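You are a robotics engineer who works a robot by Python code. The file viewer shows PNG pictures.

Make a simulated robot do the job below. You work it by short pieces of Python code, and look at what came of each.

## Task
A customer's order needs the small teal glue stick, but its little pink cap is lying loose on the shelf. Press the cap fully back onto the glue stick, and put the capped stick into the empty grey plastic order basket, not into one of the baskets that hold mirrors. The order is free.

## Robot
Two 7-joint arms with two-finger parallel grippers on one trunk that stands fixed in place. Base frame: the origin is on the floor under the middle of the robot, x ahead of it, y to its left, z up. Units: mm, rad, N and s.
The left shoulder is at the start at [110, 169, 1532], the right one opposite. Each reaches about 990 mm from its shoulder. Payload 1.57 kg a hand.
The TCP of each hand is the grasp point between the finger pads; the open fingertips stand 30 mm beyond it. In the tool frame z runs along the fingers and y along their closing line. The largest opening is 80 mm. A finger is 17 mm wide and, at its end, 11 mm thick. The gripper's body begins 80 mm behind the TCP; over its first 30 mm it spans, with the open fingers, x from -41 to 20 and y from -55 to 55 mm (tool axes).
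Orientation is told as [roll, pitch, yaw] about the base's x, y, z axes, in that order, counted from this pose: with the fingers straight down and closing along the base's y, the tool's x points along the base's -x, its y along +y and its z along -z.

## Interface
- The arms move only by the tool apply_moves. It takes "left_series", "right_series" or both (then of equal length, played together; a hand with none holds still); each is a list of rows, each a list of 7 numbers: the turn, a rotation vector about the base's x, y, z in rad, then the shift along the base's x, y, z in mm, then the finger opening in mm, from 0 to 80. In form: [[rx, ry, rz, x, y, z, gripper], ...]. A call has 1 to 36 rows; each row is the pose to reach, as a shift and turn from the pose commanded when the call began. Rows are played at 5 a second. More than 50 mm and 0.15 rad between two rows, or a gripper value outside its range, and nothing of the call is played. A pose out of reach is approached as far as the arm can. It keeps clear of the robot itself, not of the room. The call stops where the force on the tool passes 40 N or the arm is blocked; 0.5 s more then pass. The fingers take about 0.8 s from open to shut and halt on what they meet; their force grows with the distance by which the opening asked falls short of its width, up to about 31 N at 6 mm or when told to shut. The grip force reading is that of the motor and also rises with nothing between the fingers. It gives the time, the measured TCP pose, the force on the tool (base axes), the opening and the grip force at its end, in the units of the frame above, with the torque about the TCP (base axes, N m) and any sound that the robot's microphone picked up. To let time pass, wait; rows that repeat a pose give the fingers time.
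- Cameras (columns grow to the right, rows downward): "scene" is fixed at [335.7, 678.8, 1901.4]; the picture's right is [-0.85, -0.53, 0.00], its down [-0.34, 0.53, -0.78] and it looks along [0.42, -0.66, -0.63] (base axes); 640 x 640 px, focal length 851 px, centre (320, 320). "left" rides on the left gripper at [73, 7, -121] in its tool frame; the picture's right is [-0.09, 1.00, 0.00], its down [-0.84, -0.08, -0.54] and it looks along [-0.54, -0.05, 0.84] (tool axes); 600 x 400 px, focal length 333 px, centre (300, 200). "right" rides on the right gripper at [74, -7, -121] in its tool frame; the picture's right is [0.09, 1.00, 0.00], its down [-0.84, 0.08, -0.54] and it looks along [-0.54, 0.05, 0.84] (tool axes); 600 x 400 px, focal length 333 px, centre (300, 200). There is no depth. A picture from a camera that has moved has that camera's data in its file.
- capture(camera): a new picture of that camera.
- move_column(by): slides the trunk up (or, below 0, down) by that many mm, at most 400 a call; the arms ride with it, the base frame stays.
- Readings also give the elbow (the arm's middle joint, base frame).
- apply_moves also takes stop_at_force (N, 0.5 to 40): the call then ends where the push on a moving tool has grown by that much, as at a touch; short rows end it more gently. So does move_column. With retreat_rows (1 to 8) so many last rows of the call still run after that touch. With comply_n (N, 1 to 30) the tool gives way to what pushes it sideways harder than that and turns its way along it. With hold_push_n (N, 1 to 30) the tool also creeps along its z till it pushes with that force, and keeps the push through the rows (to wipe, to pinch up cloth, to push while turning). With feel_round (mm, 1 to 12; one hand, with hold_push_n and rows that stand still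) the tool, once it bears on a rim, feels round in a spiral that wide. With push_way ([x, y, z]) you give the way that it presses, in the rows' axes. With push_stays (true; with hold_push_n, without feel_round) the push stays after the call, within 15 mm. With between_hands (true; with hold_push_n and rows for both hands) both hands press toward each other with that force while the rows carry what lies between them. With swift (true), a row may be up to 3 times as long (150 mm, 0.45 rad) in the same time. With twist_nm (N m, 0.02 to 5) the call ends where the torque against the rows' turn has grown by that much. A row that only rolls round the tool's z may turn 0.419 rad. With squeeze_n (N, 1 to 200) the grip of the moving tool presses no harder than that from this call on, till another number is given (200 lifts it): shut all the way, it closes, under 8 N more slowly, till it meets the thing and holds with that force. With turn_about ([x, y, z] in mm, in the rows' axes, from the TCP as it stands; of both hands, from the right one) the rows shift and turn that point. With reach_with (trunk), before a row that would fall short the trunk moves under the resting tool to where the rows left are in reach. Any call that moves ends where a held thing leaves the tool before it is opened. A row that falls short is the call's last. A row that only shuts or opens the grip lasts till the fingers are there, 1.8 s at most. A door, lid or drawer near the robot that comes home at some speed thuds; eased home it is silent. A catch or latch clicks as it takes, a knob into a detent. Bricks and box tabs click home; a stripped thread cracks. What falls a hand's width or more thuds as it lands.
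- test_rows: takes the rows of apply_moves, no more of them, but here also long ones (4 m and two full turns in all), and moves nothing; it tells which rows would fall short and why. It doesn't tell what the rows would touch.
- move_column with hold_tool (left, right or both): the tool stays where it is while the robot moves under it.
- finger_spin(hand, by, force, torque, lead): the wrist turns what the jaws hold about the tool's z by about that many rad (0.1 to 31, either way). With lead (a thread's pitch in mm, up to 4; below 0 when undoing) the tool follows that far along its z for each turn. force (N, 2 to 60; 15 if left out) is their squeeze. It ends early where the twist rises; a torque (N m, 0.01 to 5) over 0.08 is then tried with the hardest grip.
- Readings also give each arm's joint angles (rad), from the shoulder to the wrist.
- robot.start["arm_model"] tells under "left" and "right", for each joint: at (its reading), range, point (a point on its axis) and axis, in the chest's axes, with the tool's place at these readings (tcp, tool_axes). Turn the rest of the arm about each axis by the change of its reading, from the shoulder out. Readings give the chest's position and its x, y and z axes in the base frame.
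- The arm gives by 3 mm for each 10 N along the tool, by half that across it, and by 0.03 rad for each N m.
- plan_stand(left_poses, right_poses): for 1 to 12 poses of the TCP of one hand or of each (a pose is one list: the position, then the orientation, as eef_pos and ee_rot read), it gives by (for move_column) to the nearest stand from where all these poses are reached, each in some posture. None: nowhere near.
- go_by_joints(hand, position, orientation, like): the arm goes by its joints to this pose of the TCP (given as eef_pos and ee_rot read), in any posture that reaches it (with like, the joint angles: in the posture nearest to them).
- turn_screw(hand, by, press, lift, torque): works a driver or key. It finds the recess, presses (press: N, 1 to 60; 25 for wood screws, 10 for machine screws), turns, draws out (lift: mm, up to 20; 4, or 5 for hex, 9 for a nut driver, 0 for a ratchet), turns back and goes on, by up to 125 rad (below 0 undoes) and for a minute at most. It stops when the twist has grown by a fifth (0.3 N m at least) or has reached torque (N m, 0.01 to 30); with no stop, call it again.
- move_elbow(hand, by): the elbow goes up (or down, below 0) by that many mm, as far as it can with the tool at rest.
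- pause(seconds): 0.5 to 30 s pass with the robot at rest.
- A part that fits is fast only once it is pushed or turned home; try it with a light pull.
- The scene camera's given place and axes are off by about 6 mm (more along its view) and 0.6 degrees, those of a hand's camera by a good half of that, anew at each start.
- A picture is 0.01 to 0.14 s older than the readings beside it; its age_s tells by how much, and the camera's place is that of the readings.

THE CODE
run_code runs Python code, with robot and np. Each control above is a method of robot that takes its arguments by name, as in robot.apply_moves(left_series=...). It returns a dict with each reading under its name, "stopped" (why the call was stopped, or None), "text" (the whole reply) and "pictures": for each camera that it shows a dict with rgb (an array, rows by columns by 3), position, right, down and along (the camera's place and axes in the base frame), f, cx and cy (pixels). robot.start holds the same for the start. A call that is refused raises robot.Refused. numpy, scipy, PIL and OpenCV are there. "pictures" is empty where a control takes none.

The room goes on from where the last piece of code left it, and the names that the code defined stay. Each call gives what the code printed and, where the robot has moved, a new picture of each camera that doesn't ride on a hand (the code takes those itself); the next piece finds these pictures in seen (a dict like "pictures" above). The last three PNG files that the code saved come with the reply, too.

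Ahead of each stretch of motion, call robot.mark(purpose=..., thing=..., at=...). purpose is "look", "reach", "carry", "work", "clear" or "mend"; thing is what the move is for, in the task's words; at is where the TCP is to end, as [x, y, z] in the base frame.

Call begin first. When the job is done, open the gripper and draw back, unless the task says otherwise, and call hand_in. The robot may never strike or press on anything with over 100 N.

Request:
begin()

```text
The code runs in /workdir/runs/start0.
time_s: 0.0
left_eef_pos: [621.2, 356.6, 1278.1]
left_ee_rot: [-0.002, 0.0, 0.002]
left_contact_force: [-0.1, -0.1, 0.3]
left_ft_torque: [-0.01, 0.02, -0.04]
left_finger_gap: 80.0
left_grasp_force: 0.0
left_joint angles: [1.18, 0.651, -0.508, 0.082, 0.372, -0.691, -0.009]
left_elbow: [426.5, 353.8, 1495.6]
right_eef_pos: [620.9, -355.6, 1187.4]
right_ee_rot: [0.001, 0.001, -0.001]
right_contact_force: [0.2, -1.1, -0.3]
right_ft_torque: [-0.03, 0.0, 0.0]
right_finger_gap: 80.2
right_grasp_force: 0.0
right_joint angles: [-0.52, 0.517, 0.586, 0.127, 0.023, -0.689, -0.641]
right_elbow: [462.8, -241.8, 1405.8]
trunk travel left (down, up): [-845.0, 45.0]
chest position: [5.5, 1.4, 1445.4]
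chest axes: [[1.0, 0.0, -0.0032], [0.0, 1.0, -0.0005], [0.0032, 0.0005, 1.0]]
at 0 s; pictures: scene
```

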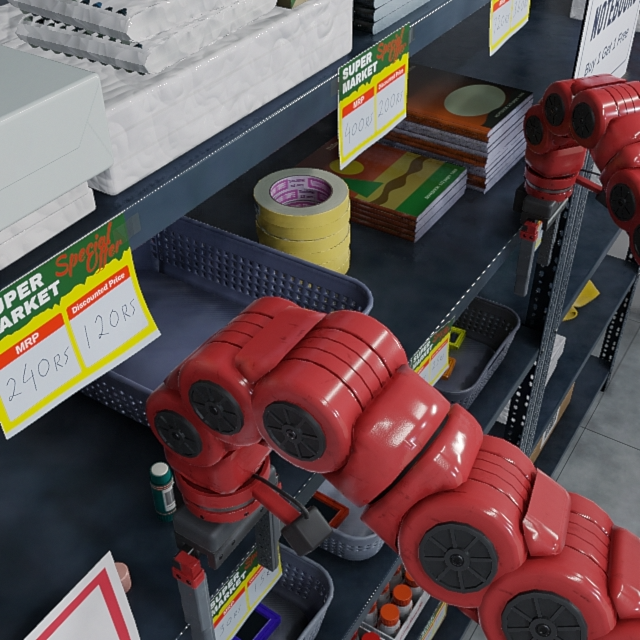

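```python
from PIL import Image
import json
print(robot.start.keys())
print(robot.start['text'])
print(robot.start['arm_model'])
def save(p,name,scale=1):
    im=Image.fromarray(p['rgb'].astype(np.uint8))
    if scale!=1: im=im.resize((int(im.width*scale),int(im.height*scale)),Image.LANCZOS)
    im.save(name)
P={}
for c in ['scene','left','right']:
    r=robot.capture(camera=c)
    p=r['pictures'][c]; P[c+'0']=p
    print(c,{k:v for k,v in p.items() if k!='rgb'})
    save(p,c+'0.png',2)
```

```text
dict_keys(['stopped', 'text', 'time_s', 'left_eef_pos', 'left_ee_rot', 'left_contact_force', 'left_ft_torque', 'left_finger_gap', 'left_grasp_force', 'left_joint angles', 'left_elbow', 'right_eef_pos', 'right_ee_rot', 'right_contact_force', 'right_ft_torque', 'right_finger_gap', 'right_grasp_force', 'right_joint angles', 'right_elbow', 'trunk travel left (down, up)', 'chest position', 'chest axes', 'pictures', 'arm_model'])
time_s: 0.0
left_eef_pos: [621.2, 356.6, 1278.1]
left_ee_rot: [-0.002, 0.0, 0.002]
left_contact_force: [-0.1, -0.1, 0.3]
left_ft_torque: [-0.01, 0.02, -0.04]
left_finger_gap: 80.0
left_grasp_force: 0.0
left_joint angles: [1.18, 0.651, -0.508, 0.082, 0.372, -0.691, -0.009]
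left_elbow: [426.5, 353.8, 1495.6]
right_eef_pos: [620.9, -355.6, 1187.4]
right_ee_rot: [0.001, 0.001, -0.001]
right_contact_force: [0.2, -1.1, -0.3]
right_ft_torque: [-0.03, 0.0, 0.0]
right_finger_gap: 80.2
right_grasp_force: 0.0
right_joint angles: [-0.52, 0.517, 0.586, 0.127, 0.023, -0.689, -0.641]
right_elbow: [462.8, -241.8, 1405.8]
trunk travel left (down, up): [-845.0, 45.0]
chest position: [5.5, 1.4, 1445.4]
chest axes: [[1.0, 0.0, -0.0032], [0.0, 1.0, -0.0005], [0.0032, 0.0005, 1.0]]
{'left': {'at': [1.18054, 0.65083, -0.50859, 0.08221, 0.37176, -0.6915, -0.0089], 'range': [[-2.46091, 2.46091], [-0.41888, 0.64577], [-0.62832, 0.62832], [-0.29671, 0.64577], [-2.86234, 2.86234], [-0.68068, 0.68068], [-3.00197, 3.00197]], 'point': [[105.1, 168.6, 86.0], [139.9, 252.3, -60.0], [203.8, 334.2, -19.5], [420.9, 353.5, 52.0], [471.2, 354.0, 80.1], [612.4, 355.5, 52.1], [612.7, 355.4, -7.9]], 'axis': [[-0.0032, -0.0005, 1.0], [2.7744, -1.1414, 0.0083], [-0.2895, -0.6902, 1.8547], [0.748, -3.7194, -1.2674], [-0.8728, -0.0093, -0.488], [0.0313, -2.9998, 0.0009], [-0.006, 0.0002, 1.0]], 'slides': [False, False, False, False, False, False, False], 'tcp': [613.7, 355.4, -162.9], 'tool_axes': [[-1.0, -0.0016, -0.006], [-0.0016, 1.0, -0.0002], [0.006, -0.0002, -1.0]]}, 'right': {'at': [-0.52063, 0.51662, 0.58608, 0.12671, 0.02304, -0.68923, -0.64106], 'range': [[-2.46091, 2.46091], [-0.41888, 0.64577], [-0.62832, 0.62832], [-0.29671, 0.64577], [-2.86234, 2.86234], [-0.68068, 0.68068], [-3.00197, 3.00197]], 'point': [[105.1, -170.1, 85.8], [173.2, -131.3, -78.5], [280.6, -106.4, -80.4], [459.3, -241.8, -38.7], [499.7, -272.0, -11.0], [613.0, -356.3, -40.0], [613.3, -356.3, -100.0]], 'axis': [[0.0032, 0.0005, -1.0], [1.4922, -2.6026, 0.0035], [-0.0303, -0.02, -1.9997], [-2.4247, -3.1806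, 0.0686], [0.7027, -0.5253, 0.4799], [-1.7923, -2.4057, -0.0092], [0.0046, 0.0004, -1.0]], 'slides': [False, False, False, False, False, False, False], 'tcp': [614.0, -356.2, -255.0], 'tool_axes': [[-1.0, -0.0007, -0.0046], [-0.0007, 1.0, 0.0004], [0.0046, 0.0004, -1.0]]}}
scene {'position': array([ 335.7,  678.8, 1901.4]), 'right': array([-0.8453, -0.5343,  0.    ]), 'down': array([-0.335,  0.53 , -0.779]), 'along': array([ 0.4162, -0.6585, -0.627 ]), 'f': 850.9, 'cx': 320.0, 'cy': 320.0, 'age_s': 0.024}
left {'position': array([ 548.6,  362.6, 1399.1]), 'right': array([ 0.0912,  0.9958, -0.0011]), 'down': array([ 0.8375, -0.0761,  0.541 ]), 'along': array([ 0.5387, -0.0503, -0.841 ]), 'f': 333.2, 'cx': 300.0, 'cy': 200.0, 'age_s': 0.035}
right {'position': array([ 547.5, -361.8, 1307.3]), 'right': array([-9.380e-02,  9.956e-01, -5.000e-04]), 'down': array([0.8376, 0.0792, 0.5404]), 'along': array([ 0.5381,  0.0502, -0.8414]), 'f': 333.2, 'cx': 300.0, 'cy': 200.0, 'age_s': 0.034}
at 0 s; pictures: scene0.png, left0.png, right0.png
```

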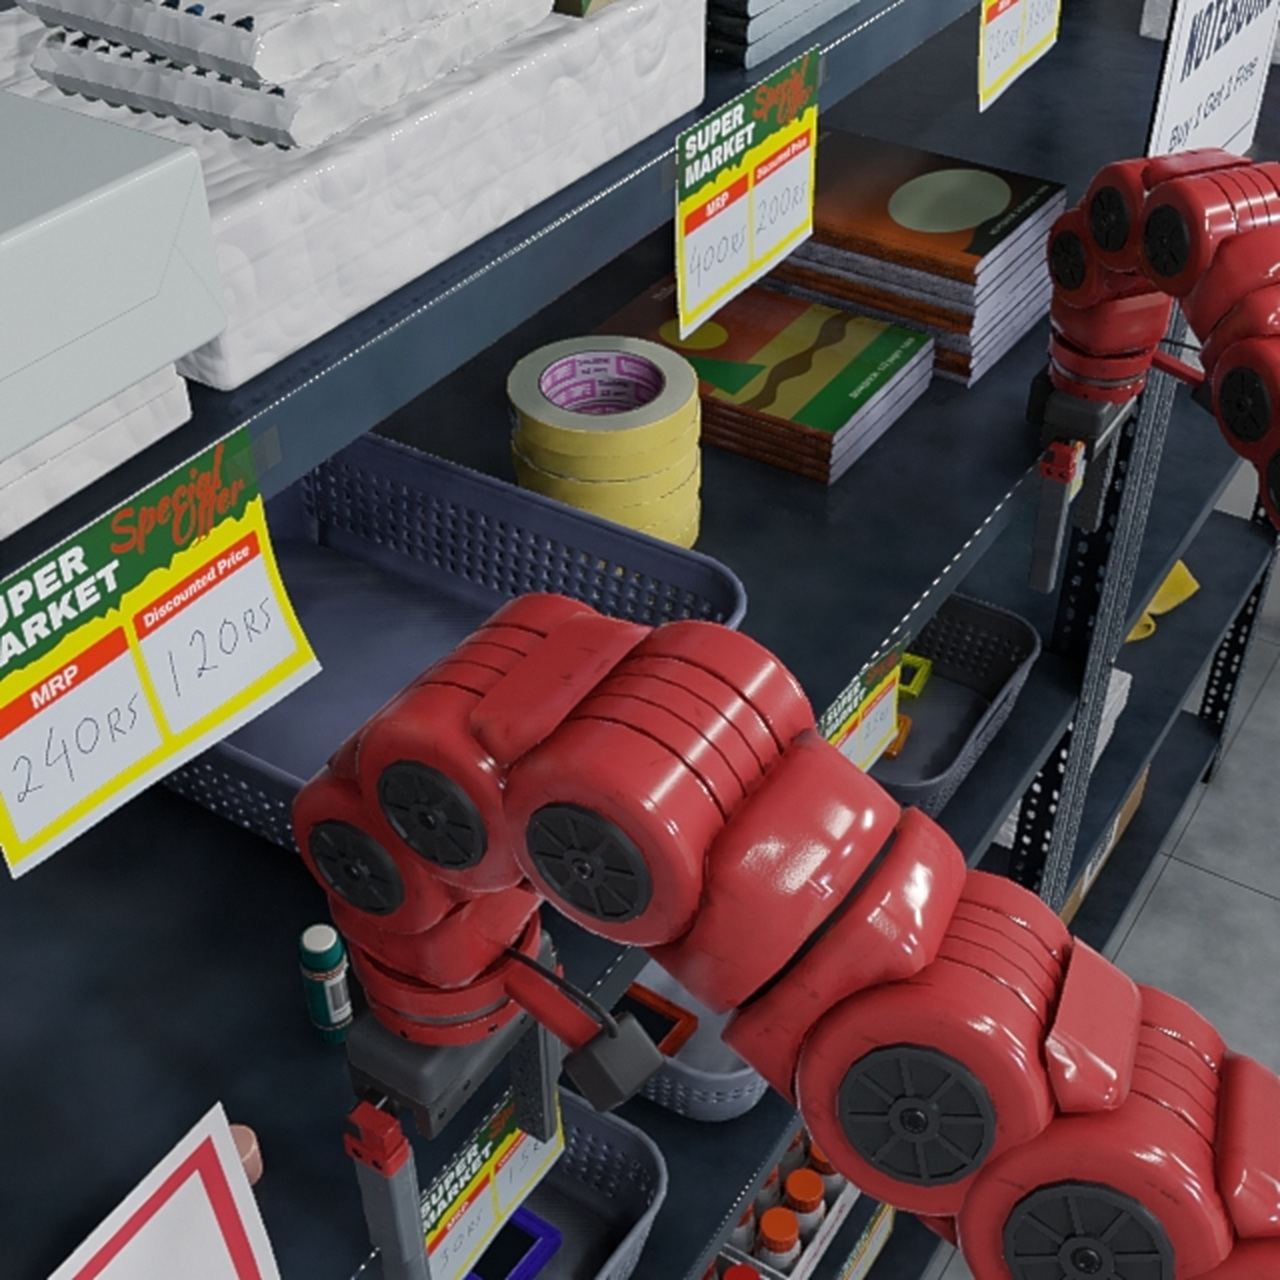

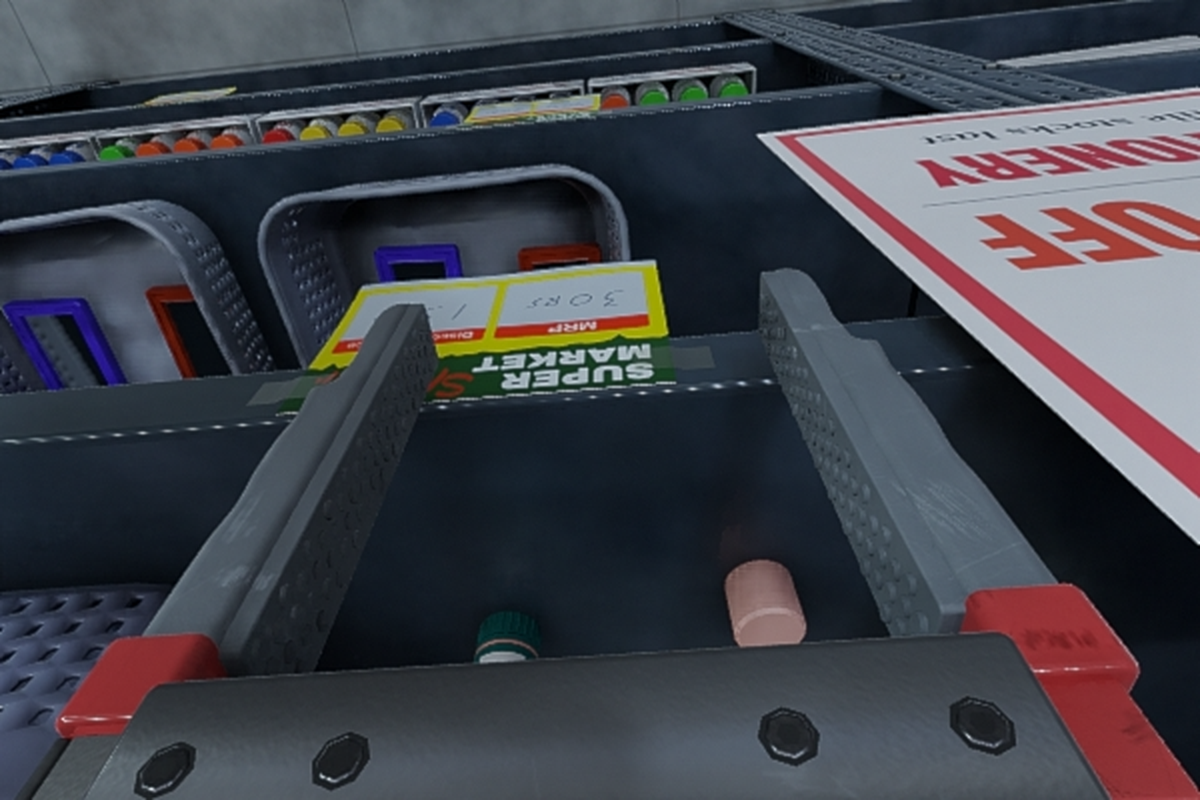

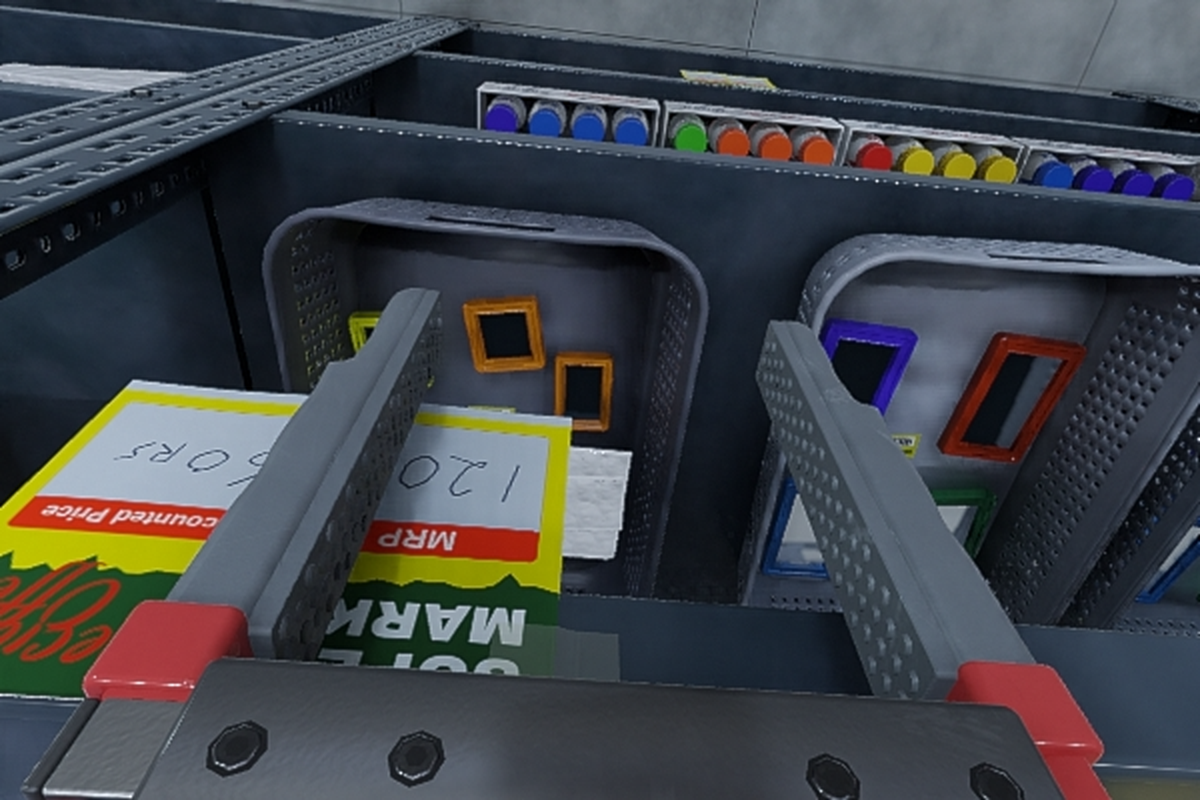

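```python
from PIL import ImageDraw
def crop(p,box,name,s=8,grid=10):
    im=Image.fromarray(p['rgb'].astype(np.uint8)).crop(box).resize(((box[2]-box[0])*s,(box[3]-box[1])*s),Image.BICUBIC)
    d=ImageDraw.Draw(im)
    if grid:
        for x in range((box[0]//grid+1)*grid,box[2],grid):
            d.line([((x-box[0])*s,0),((x-box[0])*s,8)],fill='yellow'); d.text(((x-box[0])*s+2,8),str(x),fill='yellow')
        for y in range((box[1]//grid+1)*grid,box[3],grid):
            d.line([(0,(y-box[1])*s),(8,(y-box[1])*s)],fill='yellow'); d.text((10,(y-box[1])*s-4),str(y),fill='yellow')
    im.save(name); return im
def ray(p,u,v):
    d=p['along']+p['right']*(u-p['cx'])/p['f']+p['down']*(v-p['cy'])/p['f']
    return np.array(p['position'],float),d/np.linalg.norm(d)
def proj(p,X):
    d=np.array(X,float)-p['position']; z=d@p['along']
    return np.array([p['cx']+p['f']*(d@p['right'])/z,p['cy']+p['f']*(d@p['down'])/z])
def tri(*obs):
    A=np.zeros((3,3));b=np.zeros(3);R=[]
    for p,u,v in obs:
        o,d=ray(p,u,v);M=np.eye(3)-np.outer(d,d);A+=M;b+=M@o;R.append((o,M))
    X=np.linalg.solve(A,b)
    return X.round(1),[round(float(np.linalg.norm(M@(X-o))),1) for o,M in R]
def onz(p,u,v,z):
    o,d=ray(p,u,v);return (o+d*(z-o[2])/d[2]).round(1)
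def onx(p,u,v,x):
    o,d=ray(p,u,v);return (o+d*(x-o[0])/d[0]).round(1)
crop(P['scene0'],(90,440,210,610),'a.png',7)
crop(P['left0'],(220,260,420,340),'b.png',6)
crop(P['scene0'],(170,500,330,640),'c.png',7)
```

```text
at 0 s; pictures: a.png, b.png, c.png
```

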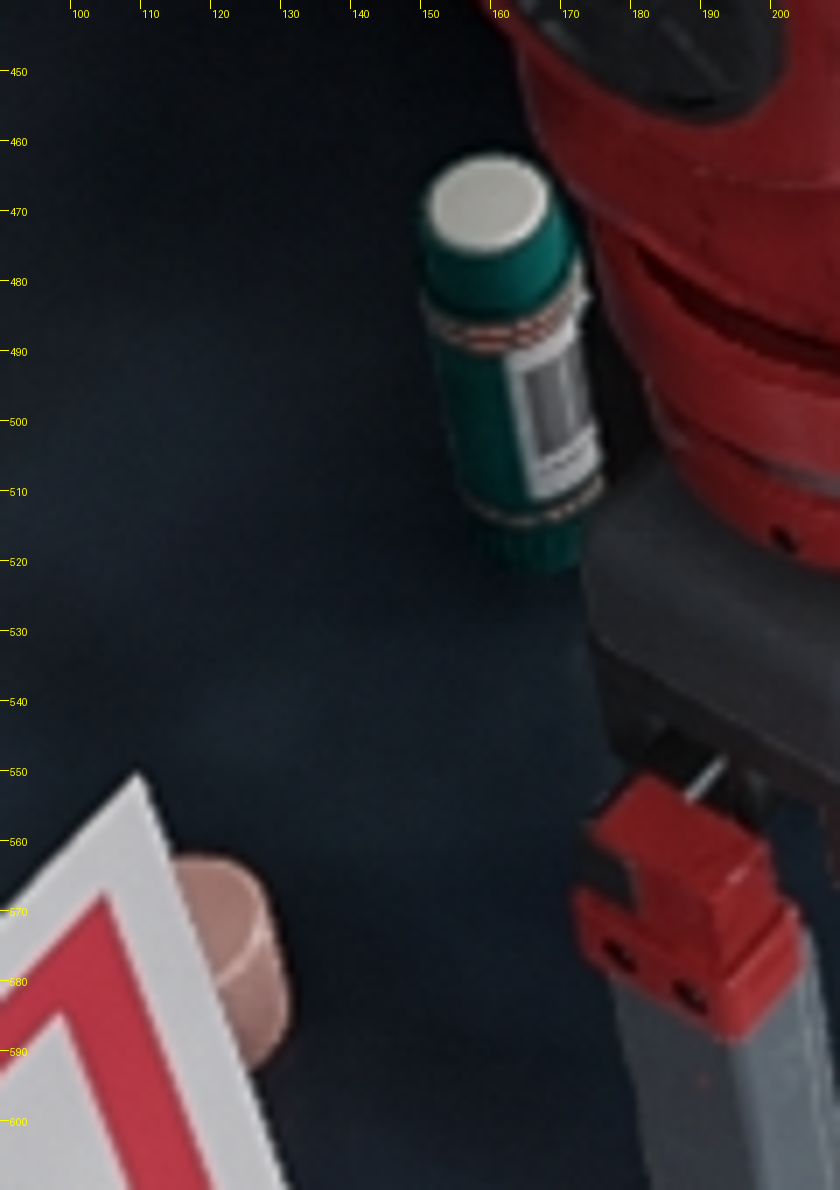

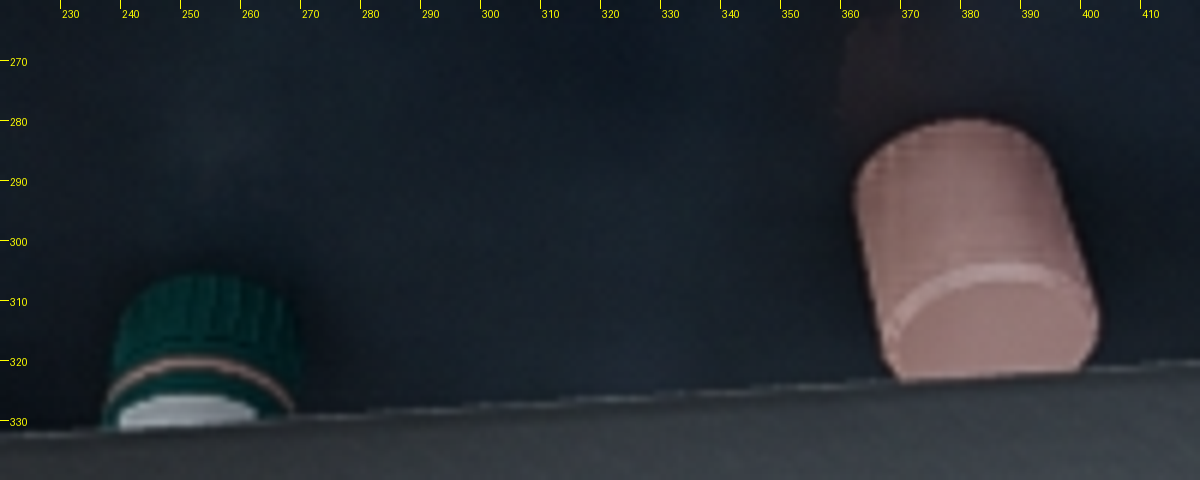

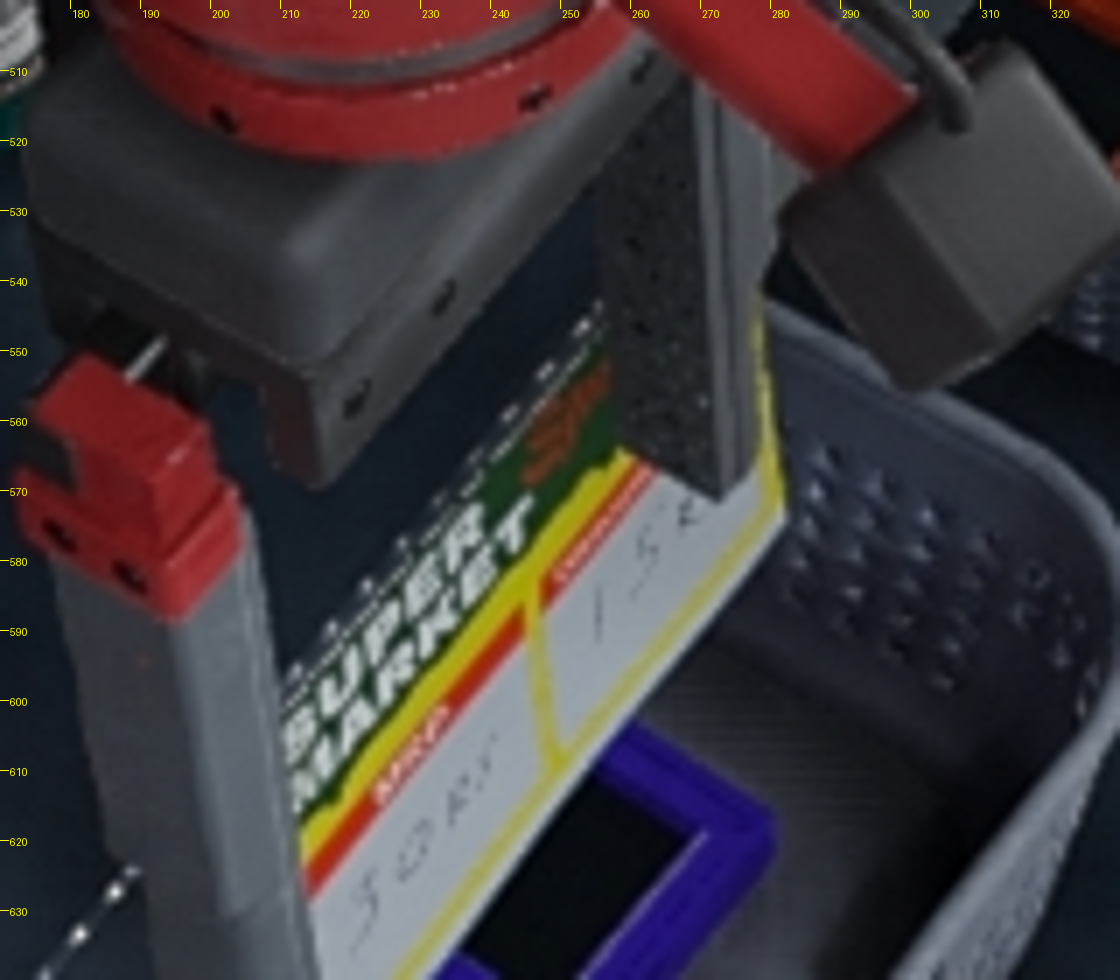

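```python
S=P['scene0'];L=P['left0'];Rr=P['right0']
print('cap top',tri((S,116,572.5),(L,385,316.5)))
print('stick base',tri((S,167,513.5),(L,254.5,317.5)))
print('tag corner',tri((S,282.5,573),(L,180,142.5)))
for z in [1120,1130,1140,1150,1160,1170]:
    print(z,'edge scene',onz(S,254,547,z),onz(S,181,633,z),onz(S,500,252,z),'left',onz(L,10,220,z),onz(L,300,196.5,z),onz(L,480,184,z))
print('sign',ray(S,110,550),ray(L,378,67),ray(L,600,271))
```

```text
cap top (array([ 723.3,  400.1, 1263.9]), [1.9, 1.9])
stick base (array([ 738.3,  315.6, 1246.6]), [3.1, 3.1])
tag corner (array([ 657.2,  244.3, 1120. ]), [0.5, 0.5])
1120 edge scene [ 703.   233.6 1120. ] [ 704.4  357.  1120. ] [ 701.2 -447.3 1120. ] left [ 724.7   44.1 1120. ] [ 723.3  346.3 1120. ] [ 724.8  520.7 1120. ]
1130 edge scene [ 698.3  239.3 1130. ] [ 699.7  361.1 1130. ] [ 696.5 -432.9 1130. ] left [ 718.4   55.5 1130. ] [ 717.   346.9 1130. ] [ 718.5  515.  1130. ]
1140 edge scene [ 693.6  245.  1140. ] [ 695.   365.2 1140. ] [ 691.8 -418.5 1140. ] left [ 712.1   66.9 1140. ] [ 710.8  347.5 1140. ] [ 712.2  509.3 1140. ]
1150 edge scene [ 688.9  250.7 1150. ] [ 690.2  369.3 1150. ] [ 687.2 -404.1 1150. ] left [ 705.8   78.3 1150. ] [ 704.5  348.  1150. ] [ 705.9  503.7 1150. ]
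1160 edge scene [ 684.2  256.4 1160. ] [ 685.5  373.4 1160. ] [ 682.5 -389.7 1160. ] left [ 699.5   89.8 1160. ] [ 698.2  348.6 1160. ] [ 699.6  498.  1160. ]
1170 edge scene [ 679.5  262.1 1170. ] [ 680.8  377.6 1170. ] [ 677.8 -375.3 1170. ] left [ 693.2  101.2 1170. ] [ 692.   349.2 1170. ] [ 693.2  492.3 1170. ]
sign (array([ 335.7,  678.8, 1901.4]), array([ 0.50172335, -0.36002371, -0.78654727])) (array([ 548.6,  362.6, 1399.1]), array([ 0.20488406,  0.19347911, -0.95947296])) (array([ 548.6,  362.6, 1399.1]), array([ 0.58669372,  0.60929549, -0.53343179]))
at 0 s; pictures: none, as the robot has not moved
```

```python
print('upper edge',onx(S,135,203,648),onx(S,335,75,648),onx(S,450,5,648))
print('upper edge lower lip',onx(S,140,245,648),onx(S,335,113,648))
print('tag1',[onx(S,u,v,646) for u,v in [(125,214),(161,333),(7,439),(0,290)]])
print('tag2',[onx(S,u,v,646) for u,v in [(339,68),(341,169),(407,117),(409,22)]])
print('sign corner',tri((S,110,550),(L,378,67)))
for y in [430,440,450,460,470,480,490,500]:
    def ony(p,u,v):
        o,d=ray(p,u,v);return (o+d*(y-o[1])/d[1]).round(0)
    print(y,ony(S,110,550),ony(S,25,639),ony(S,140,639),'|',ony(L,378,67),ony(L,600,271),ony(L,600,45))
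for z in [1240,1290,1300,1310,1320]:
    print(z,'basket',[onz(S,u,v,z) for u,v in [(372,300),(355,280),(185,217),(90,374),(150,402),(80,392),(150,427)]])
print('stick top',[onz(S,159.7,469,z) for z in [1300,1305,1310,1315]])
print('stick base',onz(S,167,513.5,1240),onz(L,254.5,317.5,1240))
print('basket L',onz(L,80,293,1240),onz(L,0,296,1240))
crop(S,(60,190,400,450),'a.png',4,20)
```

```text
upper edge [ 648.   381.4 1650.1] [ 648.   164.  1648.7] [ 648.   -32.6 1644.1]
upper edge lower lip [ 648.   382.7 1622.2] [ 648.   163.3 1618.4]
tag1 [array([ 646. ,  392.1, 1649. ]), array([ 646. ,  378.6, 1553. ]), array([ 646. ,  501.9, 1565.7]), array([ 646. ,  480.7, 1652. ])]
tag2 [array([ 646. ,  161.7, 1653.7]), array([ 646. ,  156.3, 1567.9]), array([ 646. ,   42.9, 1567.3]), array([ 646. ,   51.4, 1654.5])]
sign corner (array([ 613. ,  407.4, 1365. ]), [65.9, 65.9])
430 [ 682.  430. 1358.] [ 865.  430. 1069.] [ 672.  430. 1242.] | [ 620.  430. 1065.] [ 613.  430. 1340.] [ 566.  430. 1315.]
440 [ 668.  440. 1380.] [ 843.  440. 1102.] [ 659.  440. 1269.] | [ 631.  440. 1015.] [ 623.  440. 1331.] [ 569.  440. 1303.]
450 [ 655.  450. 1402.] [ 822.  450. 1136.] [ 645.  450. 1295.] | [641. 450. 966.] [ 633.  450. 1323.] [ 572.  450. 1291.]
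460 [ 641.  460. 1423.] [ 801.  460. 1169.] [ 632.  460. 1322.] | [652. 460. 916.] [ 642.  460. 1314.] [ 574.  460. 1278.]
470 [ 627.  470. 1445.] [ 780.  470. 1202.] [ 618.  470. 1348.] | [662. 470. 866.] [ 652.  470. 1305.] [ 577.  470. 1266.]
480 [ 613.  480. 1467.] [ 758.  480. 1236.] [ 605.  480. 1375.] | [673. 480. 817.] [ 662.  480. 1296.] [ 579.  480. 1253.]
490 [ 599.  490. 1489.] [ 737.  490. 1269.] [ 591.  490. 1401.] | [684. 490. 767.] [ 671.  490. 1288.] [ 582.  490. 1241.]
500 [ 585.  500. 1511.] [ 716.  500. 1303.] [ 578.  500. 1428.] | [694. 500. 718.] [ 681.  500. 1279.] [ 585.  500. 1229.]
1240 basket [array([ 740.4,  -85.7, 1240. ]), array([ 780.7, -111.4, 1240. ]), array([1069.3, -113.2, 1240. ]), array([ 945.3,  209. , 1240. ]), array([ 856.5,  207.1, 1240. ]), array([ 933.5,  236.9, 1240. ]), array([ 831.1,  236.2, 1240. ])]
1290 basket [array([ 709.8,  -27.9, 1290. ]), array([ 747. ,  -51.7, 1290. ]), array([1013.9,  -53.3, 1290. ]), array([ 899.2,  244.6, 1290. ]), array([ 817.1,  242.8, 1290. ]), array([ 888.3,  270.3, 1290. ]), array([ 793.6,  269.7, 1290. ])]
1300 basket [array([ 703.7,  -16.4, 1300. ]), array([ 740.3,  -39.8, 1300. ]), array([1002.8,  -41.3, 1300. ]), array([ 890. ,  251.7, 1300. ]), array([ 809.2,  249.9, 1300. ]), array([ 879.3,  277. , 1300. ]), array([ 786.1,  276.4, 1300. ])]
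1310 basket [array([ 697.5,   -4.8, 1310. ]), array([ 733.6,  -27.8, 1310. ]), array([ 991.7,  -29.4, 1310. ]), array([ 880.8,  258.8, 1310. ]), array([ 801.4,  257. , 1310. ]), array([ 870.2,  283.7, 1310. ]), array([ 778.6,  283.1, 1310. ])]
1320 basket [array([ 691.4,    6.7, 1320. ]), array([ 726.8,  -15.9, 1320. ]), array([ 980.6,  -17.4, 1320. ]), array([ 871.5,  265.9, 1320. ]), array([ 793.5,  264.2, 1320. ]), array([ 861.2,  290.4, 1320. ]), array([ 771.1,  289.8, 1320. ])]
stick top [array([ 742.8,  312.5, 1300. ]), array([ 739.4,  315.5, 1305. ]), array([ 736. ,  318.5, 1310. ]), array([ 732.7,  321.6, 1315. ])]
stick base [ 740.4  315.3 1240. ] [ 749.7  310.4 1240. ]
basket L [ 713.   194.3 1240. ] [ 710.9  137.3 1240. ]
at 0 s; pictures: a.png
```

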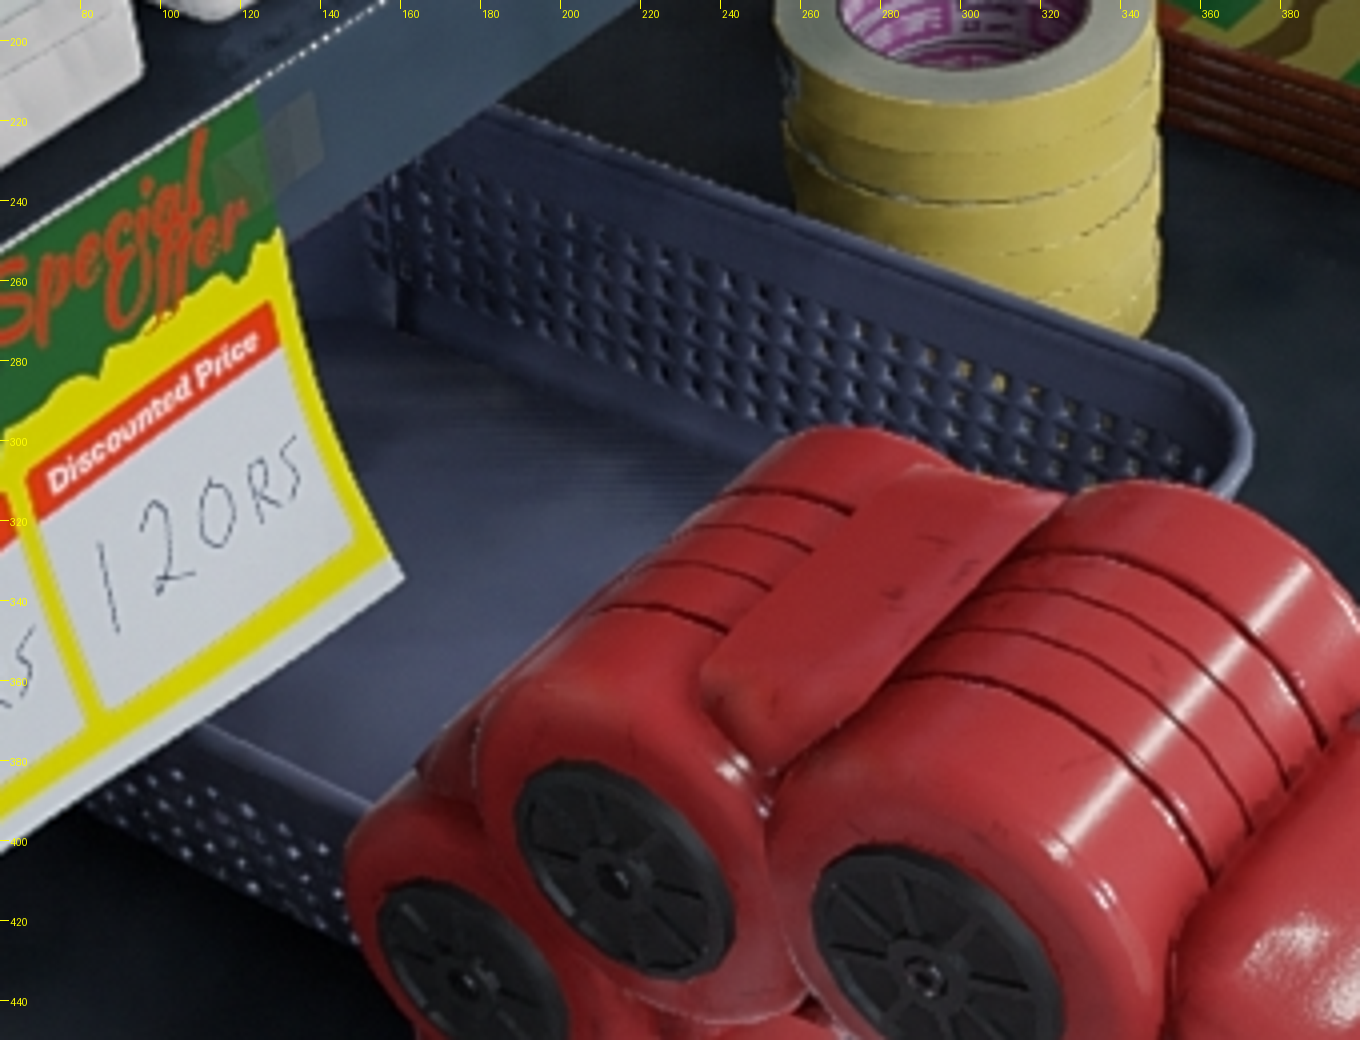

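```python
from scipy.spatial.transform import Rotation as Rot
R0=np.diag([-1.,1,-1])
def Rb(rpy): return Rot.from_euler('xyz',rpy)
def axes(rpy): return Rb(rpy).as_matrix()@R0
ORI=np.array([0,-np.radians(50),np.radians(20)])
A=axes(ORI);print(A.round(3))
zt=A[:,2]
cmd_p=np.array(robot.start['left_eef_pos'],float);cmd_R=Rb(robot.start['left_ee_rot']);cmd_g=80.
def ease(t): return t*t*(3-2*t)
def bez(pts,t):
    pts=[np.array(p,float) for p in pts]
    while len(pts)>1: pts=[a+(b-a)*t for a,b in zip(pts,pts[1:])]
    return pts[0]
def mkrows(pts,rpy,g,n):
    rv=(Rb(rpy)*cmd_R.inv()).as_rotvec();rows=[]
    for i in range(1,n+1):
        t=ease(i/n)
        rows.append([*map(float,rv*t),*map(float,bez([cmd_p]+list(pts),t)-cmd_p),float(cmd_g+(g-cmd_g)*t)])
    return rows
def show(r):
    for k in ['stopped','time_s','left_eef_pos','left_ee_rot','left_contact_force','left_ft_torque','left_finger_gap','left_grasp_force','left_joint angles','left_elbow','chest position']: print(k,r.get(k))
def play(rows,**kw):
    global cmd_p,cmd_R,cmd_g
    r=robot.apply_moves(left_series=rows,**kw)
    if r['stopped'] is None:
        cmd_p=cmd_p+np.array(rows[-1][3:6]);cmd_R=Rot.from_rotvec(rows[-1][:3])*cmd_R
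    else:
        cmd_p=np.array(r['left_eef_pos'],float);cmd_R=Rb(r['left_ee_rot'])
    cmd_g=rows[-1][6]
    print('\n'.join(l for l in r['text'].split('\n') if not l.startswith(('right_','chest axes'))))
    return r
grip=np.array([723,400,1255.])
pre=grip-zt*(21+50);print(pre)
rows=mkrows([[640,362,1305],pre],ORI,46,12)
print(robot.test_rows(left_series=rows)['text'])
poses=[[*pre,*ORI],[*(grip-21*zt),*ORI],[*(np.array([738,316,1340])-21*zt),*ORI],[*(np.array([738,316,1300])-21*zt),*ORI],[740,250,1400,0,ORI[1],0],[760,180,1315,0,ORI[1],0]]
print(robot.plan_stand(left_poses=[list(map(float,p)) for p in poses])['text'])
```

```text
[[-0.604 -0.342  0.72 ]
 [-0.22   0.94   0.262]
 [-0.766  0.    -0.643]]
[ 671.89091196  381.39781325 1300.63792029]
left hand would fall short: row 5, 6, 7, 8, 9, 10, 11, 12 (row 5: joint 3, 6 at its end (1 is at the shoulder); short by 7.0 mm and 0.122 rad; another posture of the arm reaches the last pose; with reach_with the robot looks for a place from which the rows are in reach)
by: 0.0
at 0 s; pictures: scene
```

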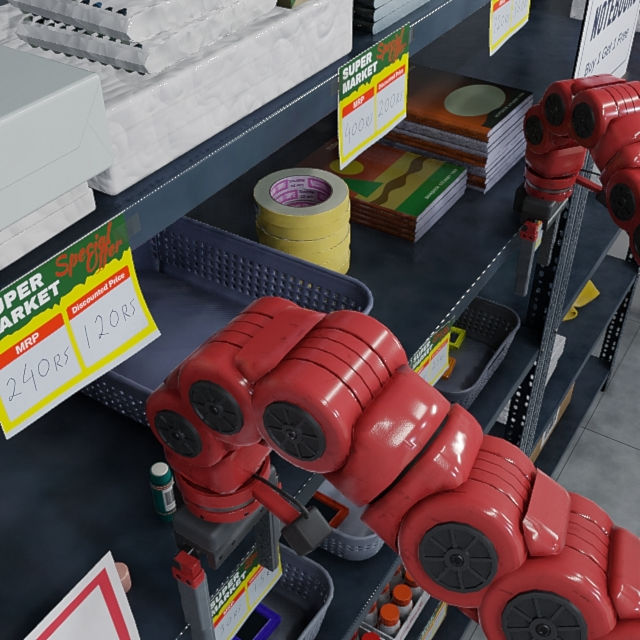

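```python
from scipy.optimize import least_squares
M=robot.start['arm_model']['left']
q0=np.array(M['at']);rng=np.array(M['range']);pt=np.array(M['point']);ax=np.array(M['axis'])
chest=np.array(robot.start['chest position']);CA=np.array(robot.start['chest axes']).T
def fk(q,dz=0):
    R=np.eye(3);t=np.zeros(3);pts=[]
    for i in range(7):
        pts.append(R@pt[i]+t)
        Ri=Rot.from_rotvec(ax[i]*(q[i]-q0[i])).as_matrix()
        t=R@(pt[i]-Ri@pt[i])+t;R=R@Ri
    pts.append(R@np.array(M['tcp'])+t)
    pts=np.array(pts)@CA.T+chest+[0,0,dz]
    return pts,CA@R@np.array(M['tool_axes']).T
print(fk(q0)[0].round(0))
def ik(p,rpy,qi,dz=0,w=0.5):
    At=axes(rpy)
    def f(q):
        P_,R=fk(q,dz);return np.r_[P_[-1]-p,300*Rot.from_matrix(R@At.T).as_rotvec(),w*(q-qi)*np.linalg.norm(ax,axis=1)]
    s=least_squares(f,np.clip(qi,rng[:,0]+1e-4,rng[:,1]-1e-4),bounds=(rng[:,0],rng[:,1]))
    return s.x,np.linalg.norm(s.fun[:6])
np.set_printoptions(suppress=True,linewidth=170)
rs=np.random.RandomState(0)
for dz in [0,-100,-200]:
    print('dz',dz)
    q,e=ik(pre,ORI,q0,dz);print('from q0',q.round(2),round(e,1),fk(q,dz)[0][3].round(0))
    for k in range(10):
        q,e=ik(pre,ORI,rs.uniform(rng[:,0],rng[:,1]),dz)
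        if e<2: print(q.round(2),round(e,1),fk(q,dz)[0][[2,3,5]].round(0).tolist())
```

```text
[[ 111.  170. 1531.]
 [ 145.  254. 1385.]
 [ 209.  336. 1425.]
 [ 427.  355. 1496.]
 [ 477.  355. 1524.]
 [ 618.  357. 1495.]
 [ 618.  357. 1435.]
 [ 619.  357. 1280.]]
dz 0
from q0 [ 1.35  0.65 -0.63  0.09  0.15 -0.44  0.36] 79.6 [ 403.  358. 1475.]
[-0.32  0.31  0.59  0.19 -2.37  0.37  3.  ] 0.0 [[269.0, 88.0, 1319.0], [417.0, 260.0, 1289.0], [517.0, 325.0, 1439.0]]
[ 0.8   0.33 -0.37  0.32  2.74  0.49  3.  ] 0.0 [[257.0, 280.0, 1325.0], [475.0, 284.0, 1256.0], [517.0, 325.0, 1439.0]]
[ 1.09  0.26 -0.63  0.26  2.37  0.41  2.99] 0.0 [[212.0, 304.0, 1307.0], [436.0, 265.0, 1276.0], [517.0, 325.0, 1439.0]]
[ 0.09  0.36  0.56  0.5   1.06 -0.68  0.51] 0.0 [[299.0, 160.0, 1335.0], [379.0, 374.0, 1315.0], [517.0, 325.0, 1439.0]]
dz -100
from q0 [ 1.41  0.65 -0.63  0.26  0.16 -0.64  0.43] 46.3 [ 392.  374. 1375.]
[-0.42  0.49  0.6   0.1  -2.72  0.38  2.75] 0.0 [[280.0, 64.0, 1275.0], [446.0, 221.0, 1295.0], [517.0, 325.0, 1439.0]]
[ 1.14  0.43 -0.6   0.2   2.67  0.47 -3.  ] 0.0 [[217.0, 335.0, 1256.0], [446.0, 326.0, 1261.0], [517.0, 325.0, 1439.0]]
dz -200
from q0 [ 1.42  0.65 -0.63  0.32  0.12 -0.68  0.43] 29.9 [ 390.  376. 1275.]
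at 0 s; pictures: none, as the robot has not moved
```

```python
def chain(q,par,side=1):
    z0,L2,a,L3,b,L4,c,L6,d=par
    p=np.array([105.1,168.6 if side==1 else -170.1,z0]);R=Rot.from_rotvec([0,0,side*q[0]]).as_matrix()
    pts=[p.copy()];axs={}
    seq=[(1,[0,-1,0],L2),(1,[0,-1,0],L2),(1,[0,-1,0],a),(2,[side,0,0],L3),(2,[side,0,0],b),(3,[0,-1,0],L4),(3,[0,-1,0],L4),(3,[0,-1,0],L4),(3,[0,-1,0],c/2),(4,[0,0,side],c/2),(5,[0,-1,0],L6),(5,[0,-1,0],L6),(5,[0,-1,0],60),(6,[0,0,side],d-60)]
    for j,v,Ln in seq:
        axs[j]=R@np.array(v)
        R=R@Rot.from_rotvec(np.array(v)*q[j]).as_matrix();p=p-R[:,2]*Ln;pts.append(p.copy())
    return np.array(pts),R@R0,axs
MR=robot.start['arm_model']['right']
def res(par):
    o=[]
    for m,s in [(M,1),(MR,-1)]:
        P_,R,axs=chain(m['at'],par,s)
        o+=[P_[2]-m['point'][1],P_[4]-m['point'][2],P_[8]-m['point'][3],P_[12]-m['point'][5],P_[14]-m['tcp']]
    return np.concatenate(o+[0.01*(np.array(par)-[0,58,60,58,60,58,110,60,215])])
s=least_squares(res,[0,58,60,58,60,58,110,60,215]);par=s.x;print(par.round(1),np.abs(s.fun).max())
print(chain(M['at'],par)[1].round(3))
def fk(q,dz=0):
    P_,R,_=chain(q,par);return P_+chest+[0,0,dz],R
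print(fk(q0)[0].round(0))
for dz in [0,45,-100]:
    print('dz',dz)
    q,e=ik(pre,ORI,q0,dz);print('from q0',q.round(2),round(e,1),fk(q,dz)[0][8].round(0))
    for k in range(8):
        q,e=ik(pre,ORI,rs.uniform(rng[:,0],rng[:,1]),dz)
        if e<2: print(q.round(2),round(e,1),fk(q,dz)[0][[4,8,10,12]].round(0).tolist())
```

```text
[  1.4  57.7  57.6  57.9  55.1  58.4 112.8  57.3 215. ] 0.38395731242906095
[[-1.    -0.002  0.003]
 [-0.002  1.    -0.001]
 [-0.003 -0.001 -1.   ]]
[[ 111.  170. 1447.]
 [ 124.  202. 1401.]
 [ 145.  254. 1386.]
 [ 165.  303. 1407.]
 [ 209.  336. 1426.]
 [ 263.  343. 1437.]
 [ 319.  349. 1453.]
 [ 373.  353. 1473.]
 [ 427.  355. 1497.]
 [ 476.  356. 1524.]
 [ 525.  356. 1552.]
 [ 582.  357. 1541.]
 [ 618.  357. 1497.]
 [ 618.  357. 1437.]
 [ 619.  357. 1282.]]
dz 0
from q0 [ 0.44  0.29 -0.29  0.53 -0.59 -0.68 -0.36] 0.0 [ 427.  221. 1304.]
[ 0.08  0.28  0.63  0.48  1.07 -0.58  0.5 ] 0.0 [[232.0, 213.0, 1273.0], [344.0, 362.0, 1341.0], [408.0, 328.0, 1428.0], [517.0, 325.0, 1439.0]]
[ 0.08  0.28  0.63  0.48  1.07 -0.58  0.5 ] 0.0 [[232.0, 213.0, 1273.0], [344.0, 362.0, 1341.0], [408.0, 328.0, 1428.0], [517.0, 325.0, 1439.0]]
[ 0.44  0.29 -0.29  0.53 -0.59 -0.68 -0.36] 0.0 [[239.0, 212.0, 1270.0], [427.0, 221.0, 1304.0], [435.0, 261.0, 1409.0], [517.0, 325.0, 1439.0]]
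dz 45
from q0 [ 0.42  0.24 -0.24  0.54 -0.46 -0.65 -0.31] 0.0 [ 413.  225. 1308.]
[ 0.45  0.24 -0.31  0.53  2.56  0.64  2.77] 0.0 [[223.0, 205.0, 1301.0], [414.0, 212.0, 1315.0], [433.0, 260.0, 1416.0], [517.0, 325.0, 1439.0]]
[ 0.15  0.24  0.55  0.5   0.95 -0.56  0.51] 0.0 [[216.0, 216.0, 1304.0], [340.0, 362.0, 1347.0], [407.0, 328.0, 1431.0], [517.0, 325.0, 1439.0]]
[ 0.09  0.23  0.63  0.49 -2.1   0.54 -2.6 ] 0.0 [[214.0, 214.0, 1305.0], [332.0, 363.0, 1357.0], [407.0, 328.0, 1435.0], [517.0, 325.0, 1439.0]]
[ 0.49  0.25 -0.4   0.53  2.43  0.62  2.7 ] 0.0 [[223.0, 205.0, 1303.0], [415.0, 198.0, 1326.0], [435.0, 255.0, 1421.0], [517.0, 325.0, 1439.0]]
[ 0.64  0.23 -0.63  0.49 -1.02 -0.54 -0.56] 0.0 [[217.0, 207.0, 1305.0], [404.0, 175.0, 1358.0], [436.0, 250.0, 1435.0], [517.0, 325.0, 1439.0]]
[ 0.36  0.24  0.04  0.55  0.11 -0.68  0.05] 0.0 [[219.0, 214.0, 1298.0], [393.0, 291.0, 1295.0], [419.0, 295.0, 1405.0], [517.0, 325.0, 1439.0]]
dz -100
from q0 [ 0.79  0.39 -0.63  0.44 -0.96 -0.67 -0.34] 0.0 [ 421.  221. 1306.]
[-0.06  0.39  0.63  0.44  0.98 -0.66  0.33] 0.0 [[270.0, 194.0, 1211.0], [376.0, 340.0, 1307.0], [413.0, 318.0, 1411.0], [517.0, 325.0, 1439.0]]
[ 0.79  0.39 -0.63  0.44  2.18  0.67  2.8 ] 0.0 [[245.0, 259.0, 1210.0], [421.0, 221.0, 1306.0], [434.0, 262.0, 1411.0], [517.0, 325.0, 1439.0]]
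[ 0.73  0.39 -0.57  0.45  2.22  0.68  2.79] 0.0 [[251.0, 254.0, 1211.0], [427.0, 221.0, 1304.0], [435.0, 261.0, 1409.0], [517.0, 325.0, 1439.0]]
at 0 s; pictures: none, as the robot has not moved
```

```python
sc=np.array([1,3,2,4,1,3,1.])
from scipy.optimize import minimize
def best(p,rpy,qi,dz=0):
    At=axes(rpy)
    def con(x):
        P_,R=fk(x[:7],dz);return np.r_[(P_[-1]-p)/300,Rot.from_matrix(R@At.T).as_rotvec()]
    s=minimize(lambda x:-x[7],np.r_[qi,0],constraints=[{'type':'eq','fun':con},{'type':'ineq','fun':lambda x:np.r_[(x[:7]-rng[:,0])*sc-x[7],(rng[:,1]-x[:7])*sc-x[7]]}],method='SLSQP')
    return s.x[:7],s.x[7]
qg=np.array([0.6,0.3,-0.45,0.5,-0.8,-0.6,-0.4])
for th in [45,50,60,70]:
  for dz in [0,40]:
    o=np.array([0,-np.radians(th),np.radians(20)]);z=axes(o)[:,2];out=[]
    for g in [grip-50*z,grip,np.array([738,316,1335]),np.array([738,316,1300]),np.array([750,260,1400]),np.array([775,180,1305])]:
        q,m=best(g-21*z,o,qg,dz);out.append(round(m,2))
    print(th,dz,out,q.round(2))
for th in [50,60]:
    o=np.array([0,-np.radians(th),np.radians(20)]);z=axes(o)[:,2]
    q1,m=best(grip-71*z,o,qg)
    print(th,q1.round(2))
    for t in np.linspace(0,1,9):
        P_,R=fk(q0+(q1-q0)*t);print(round(t,2),P_[-1].round(0),(P_[-1]+30*R[:,2]).round(0),np.degrees(Rot.from_matrix(R@R0).as_euler('xyz')).round(0))
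```

```text
45 0 [np.float64(0.13), np.float64(0.25), np.float64(0.12), np.float64(0.18), np.float64(0.04), np.float64(0.23)] [ 0.37  0.38 -0.51  0.34 -0.95 -0.6   0.19]
45 40 [np.float64(0.2), np.float64(0.32), np.float64(0.19), np.float64(0.26), np.float64(0.1), np.float64(0.3)] [ 0.3   0.34 -0.48  0.36 -0.96 -0.58  0.15]
50 0 [np.float64(0.2), np.float64(0.32), np.float64(0.2), np.float64(0.26), np.float64(0.11), np.float64(0.32)] [ 0.25  0.35 -0.47  0.38 -1.01 -0.57  0.1 ]
50 40 [np.float64(0.27), np.float64(0.39), np.float64(0.27), np.float64(0.33), np.float64(0.18), np.float64(0.39)] [ 0.19  0.32 -0.43  0.39 -0.99 -0.55  0.09]
60 0 [np.float64(0.32), np.float64(0.47), np.float64(0.36), np.float64(0.42), np.float64(0.29), np.float64(0.5)] [ 0.06  0.3  -0.38  0.44 -0.99 -0.51  0.03]
60 40 [np.float64(0.33), np.float64(0.55), np.float64(0.43), np.float64(0.5), np.float64(0.36), np.float64(0.57)] [ 0.03  0.27 -0.34  0.44 -0.94 -0.49  0.05]
70 0 [np.float64(0.22), np.float64(0.51), np.float64(0.46), np.float64(0.46), np.float64(0.47), np.float64(0.69)] [-0.06  0.25 -0.28  0.47 -0.9  -0.45  0.05]
70 40 [np.float64(0.27), np.float64(0.56), np.float64(0.46), np.float64(0.48), np.float64(0.52), np.float64(0.71)] [-0.06  0.22 -0.27  0.47 -0.87 -0.42  0.1 ]
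50 [ 0.58  0.29 -0.53  0.5  -0.93 -0.61 -0.5 ]
0.0 [ 619.  357. 1282.] [ 619.  357. 1252.] [-0. -0.  0.]
0.12 [ 666.  334. 1296.] [ 671.  335. 1267.] [  3. -10.  -6.]
0.25 [ 705.  313. 1318.] [ 715.  315. 1290.] [  6. -20. -11.]
0.38 [ 732.  300. 1341.] [ 747.  301. 1315.] [  9. -29. -13.]
0.5 [ 747.  297. 1361.] [ 766.  298. 1338.] [ 11. -38. -13.]
0.62 [ 748.  306. 1371.] [ 770.  308. 1350.] [ 11. -45.  -9.]
0.75 [ 737.  326. 1366.] [ 759.  330. 1346.] [  8. -49.  -2.]
0.88 [ 712.  353. 1342.] [ 734.  359. 1323.] [  4. -51.   9.]
1.0 [ 672.  381. 1301.] [ 693.  389. 1281.] [ -0. -50.  20.]
60 [ 0.44  0.23 -0.47  0.57 -0.79 -0.56 -0.58]
0.0 [ 619.  357. 1282.] [ 619.  357. 1252.] [-0. -0.  0.]
0.12 [ 676.  323. 1301.] [ 683.  323. 1272.] [  2. -13.  -8.]
0.25 [ 721.  293. 1327.] [ 734.  292. 1300.] [  4. -25. -13.]
0.38 [ 751.  274. 1354.] [ 768.  273. 1330.] [  6. -36. -16.]
0.5 [ 765.  271. 1375.] [ 787.  270. 1354.] [  8. -46. -15.]
0.62 [ 764.  285. 1381.] [ 789.  284. 1364.] [  7. -54. -10.]
0.75 [ 748.  310. 1369.] [ 774.  312. 1354.] [  5. -59.  -1.]
0.88 [ 716.  344. 1338.] [ 742.  349. 1323.] [  1. -61.  10.]
1.0 [ 665.  379. 1291.] [ 690.  388. 1276.] [ -0. -60.  20.]
at 0 s; pictures: none, as the robot has not moved
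```

```python
import itertools
for th,yaw in [(50,20),(55,15),(55,20),(60,15)]:
    o=np.array([0,-np.radians(th),np.radians(yaw)]);z=axes(o)[:,2]
    pre=np.array([712,397,1300])-21*z
    for via in [[690,370,1300],[730,370,1310],[760,370,1330],[790,370,1350]]:
        rows=mkrows([via,pre],o,46,14)
        print(th,yaw,via,robot.test_rows(left_series=rows)['text'][:150])
```

```text
50 20 [690, 370, 1300] left hand would fall short: row 7, 8, 9, 10, 11, 12, 13, 14 (row 7: joint 3, 6 at its end (1 is at the shoulder); short by 4.0 mm and 0.052 rad; anoth
50 20 [730, 370, 1310] every row is in reach
50 20 [760, 370, 1330] every row is in reach
50 20 [790, 370, 1350] every row is in reach
55 15 [690, 370, 1300] left hand would fall short: row 7, 8, 9, 10, 11, 12, 13, 14 (row 7: joint 3, 6 at its end (1 is at the shoulder); short by 9.0 mm and 0.105 rad; anoth
55 15 [730, 370, 1310] every row is in reach
55 15 [760, 370, 1330] every row is in reach
55 15 [790, 370, 1350] every row is in reach
55 20 [690, 370, 1300] left hand would fall short: row 7, 8, 9, 10, 11, 12, 13, 14 (row 7: joint 3, 6 at its end (1 is at the shoulder); short by 11.0 mm and 0.122 rad; anot
55 20 [730, 370, 1310] every row is in reach
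55 20 [760, 370, 1330] every row is in reach
55 20 [790, 370, 1350] every row is in reach
60 15 [690, 370, 1300] left hand would fall short: row 6, 7, 8, 9, 10, 11, 12, 13, 14 (row 6: joint 3, 6 at its end (1 is at the shoulder); short by 7.0 mm and 0.07 rad; ano
60 15 [730, 370, 1310] every row is in reach
60 15 [760, 370, 1330] every row is in reach
60 15 [790, 370, 1350] every row is in reach
at 0 s; pictures: scene
```

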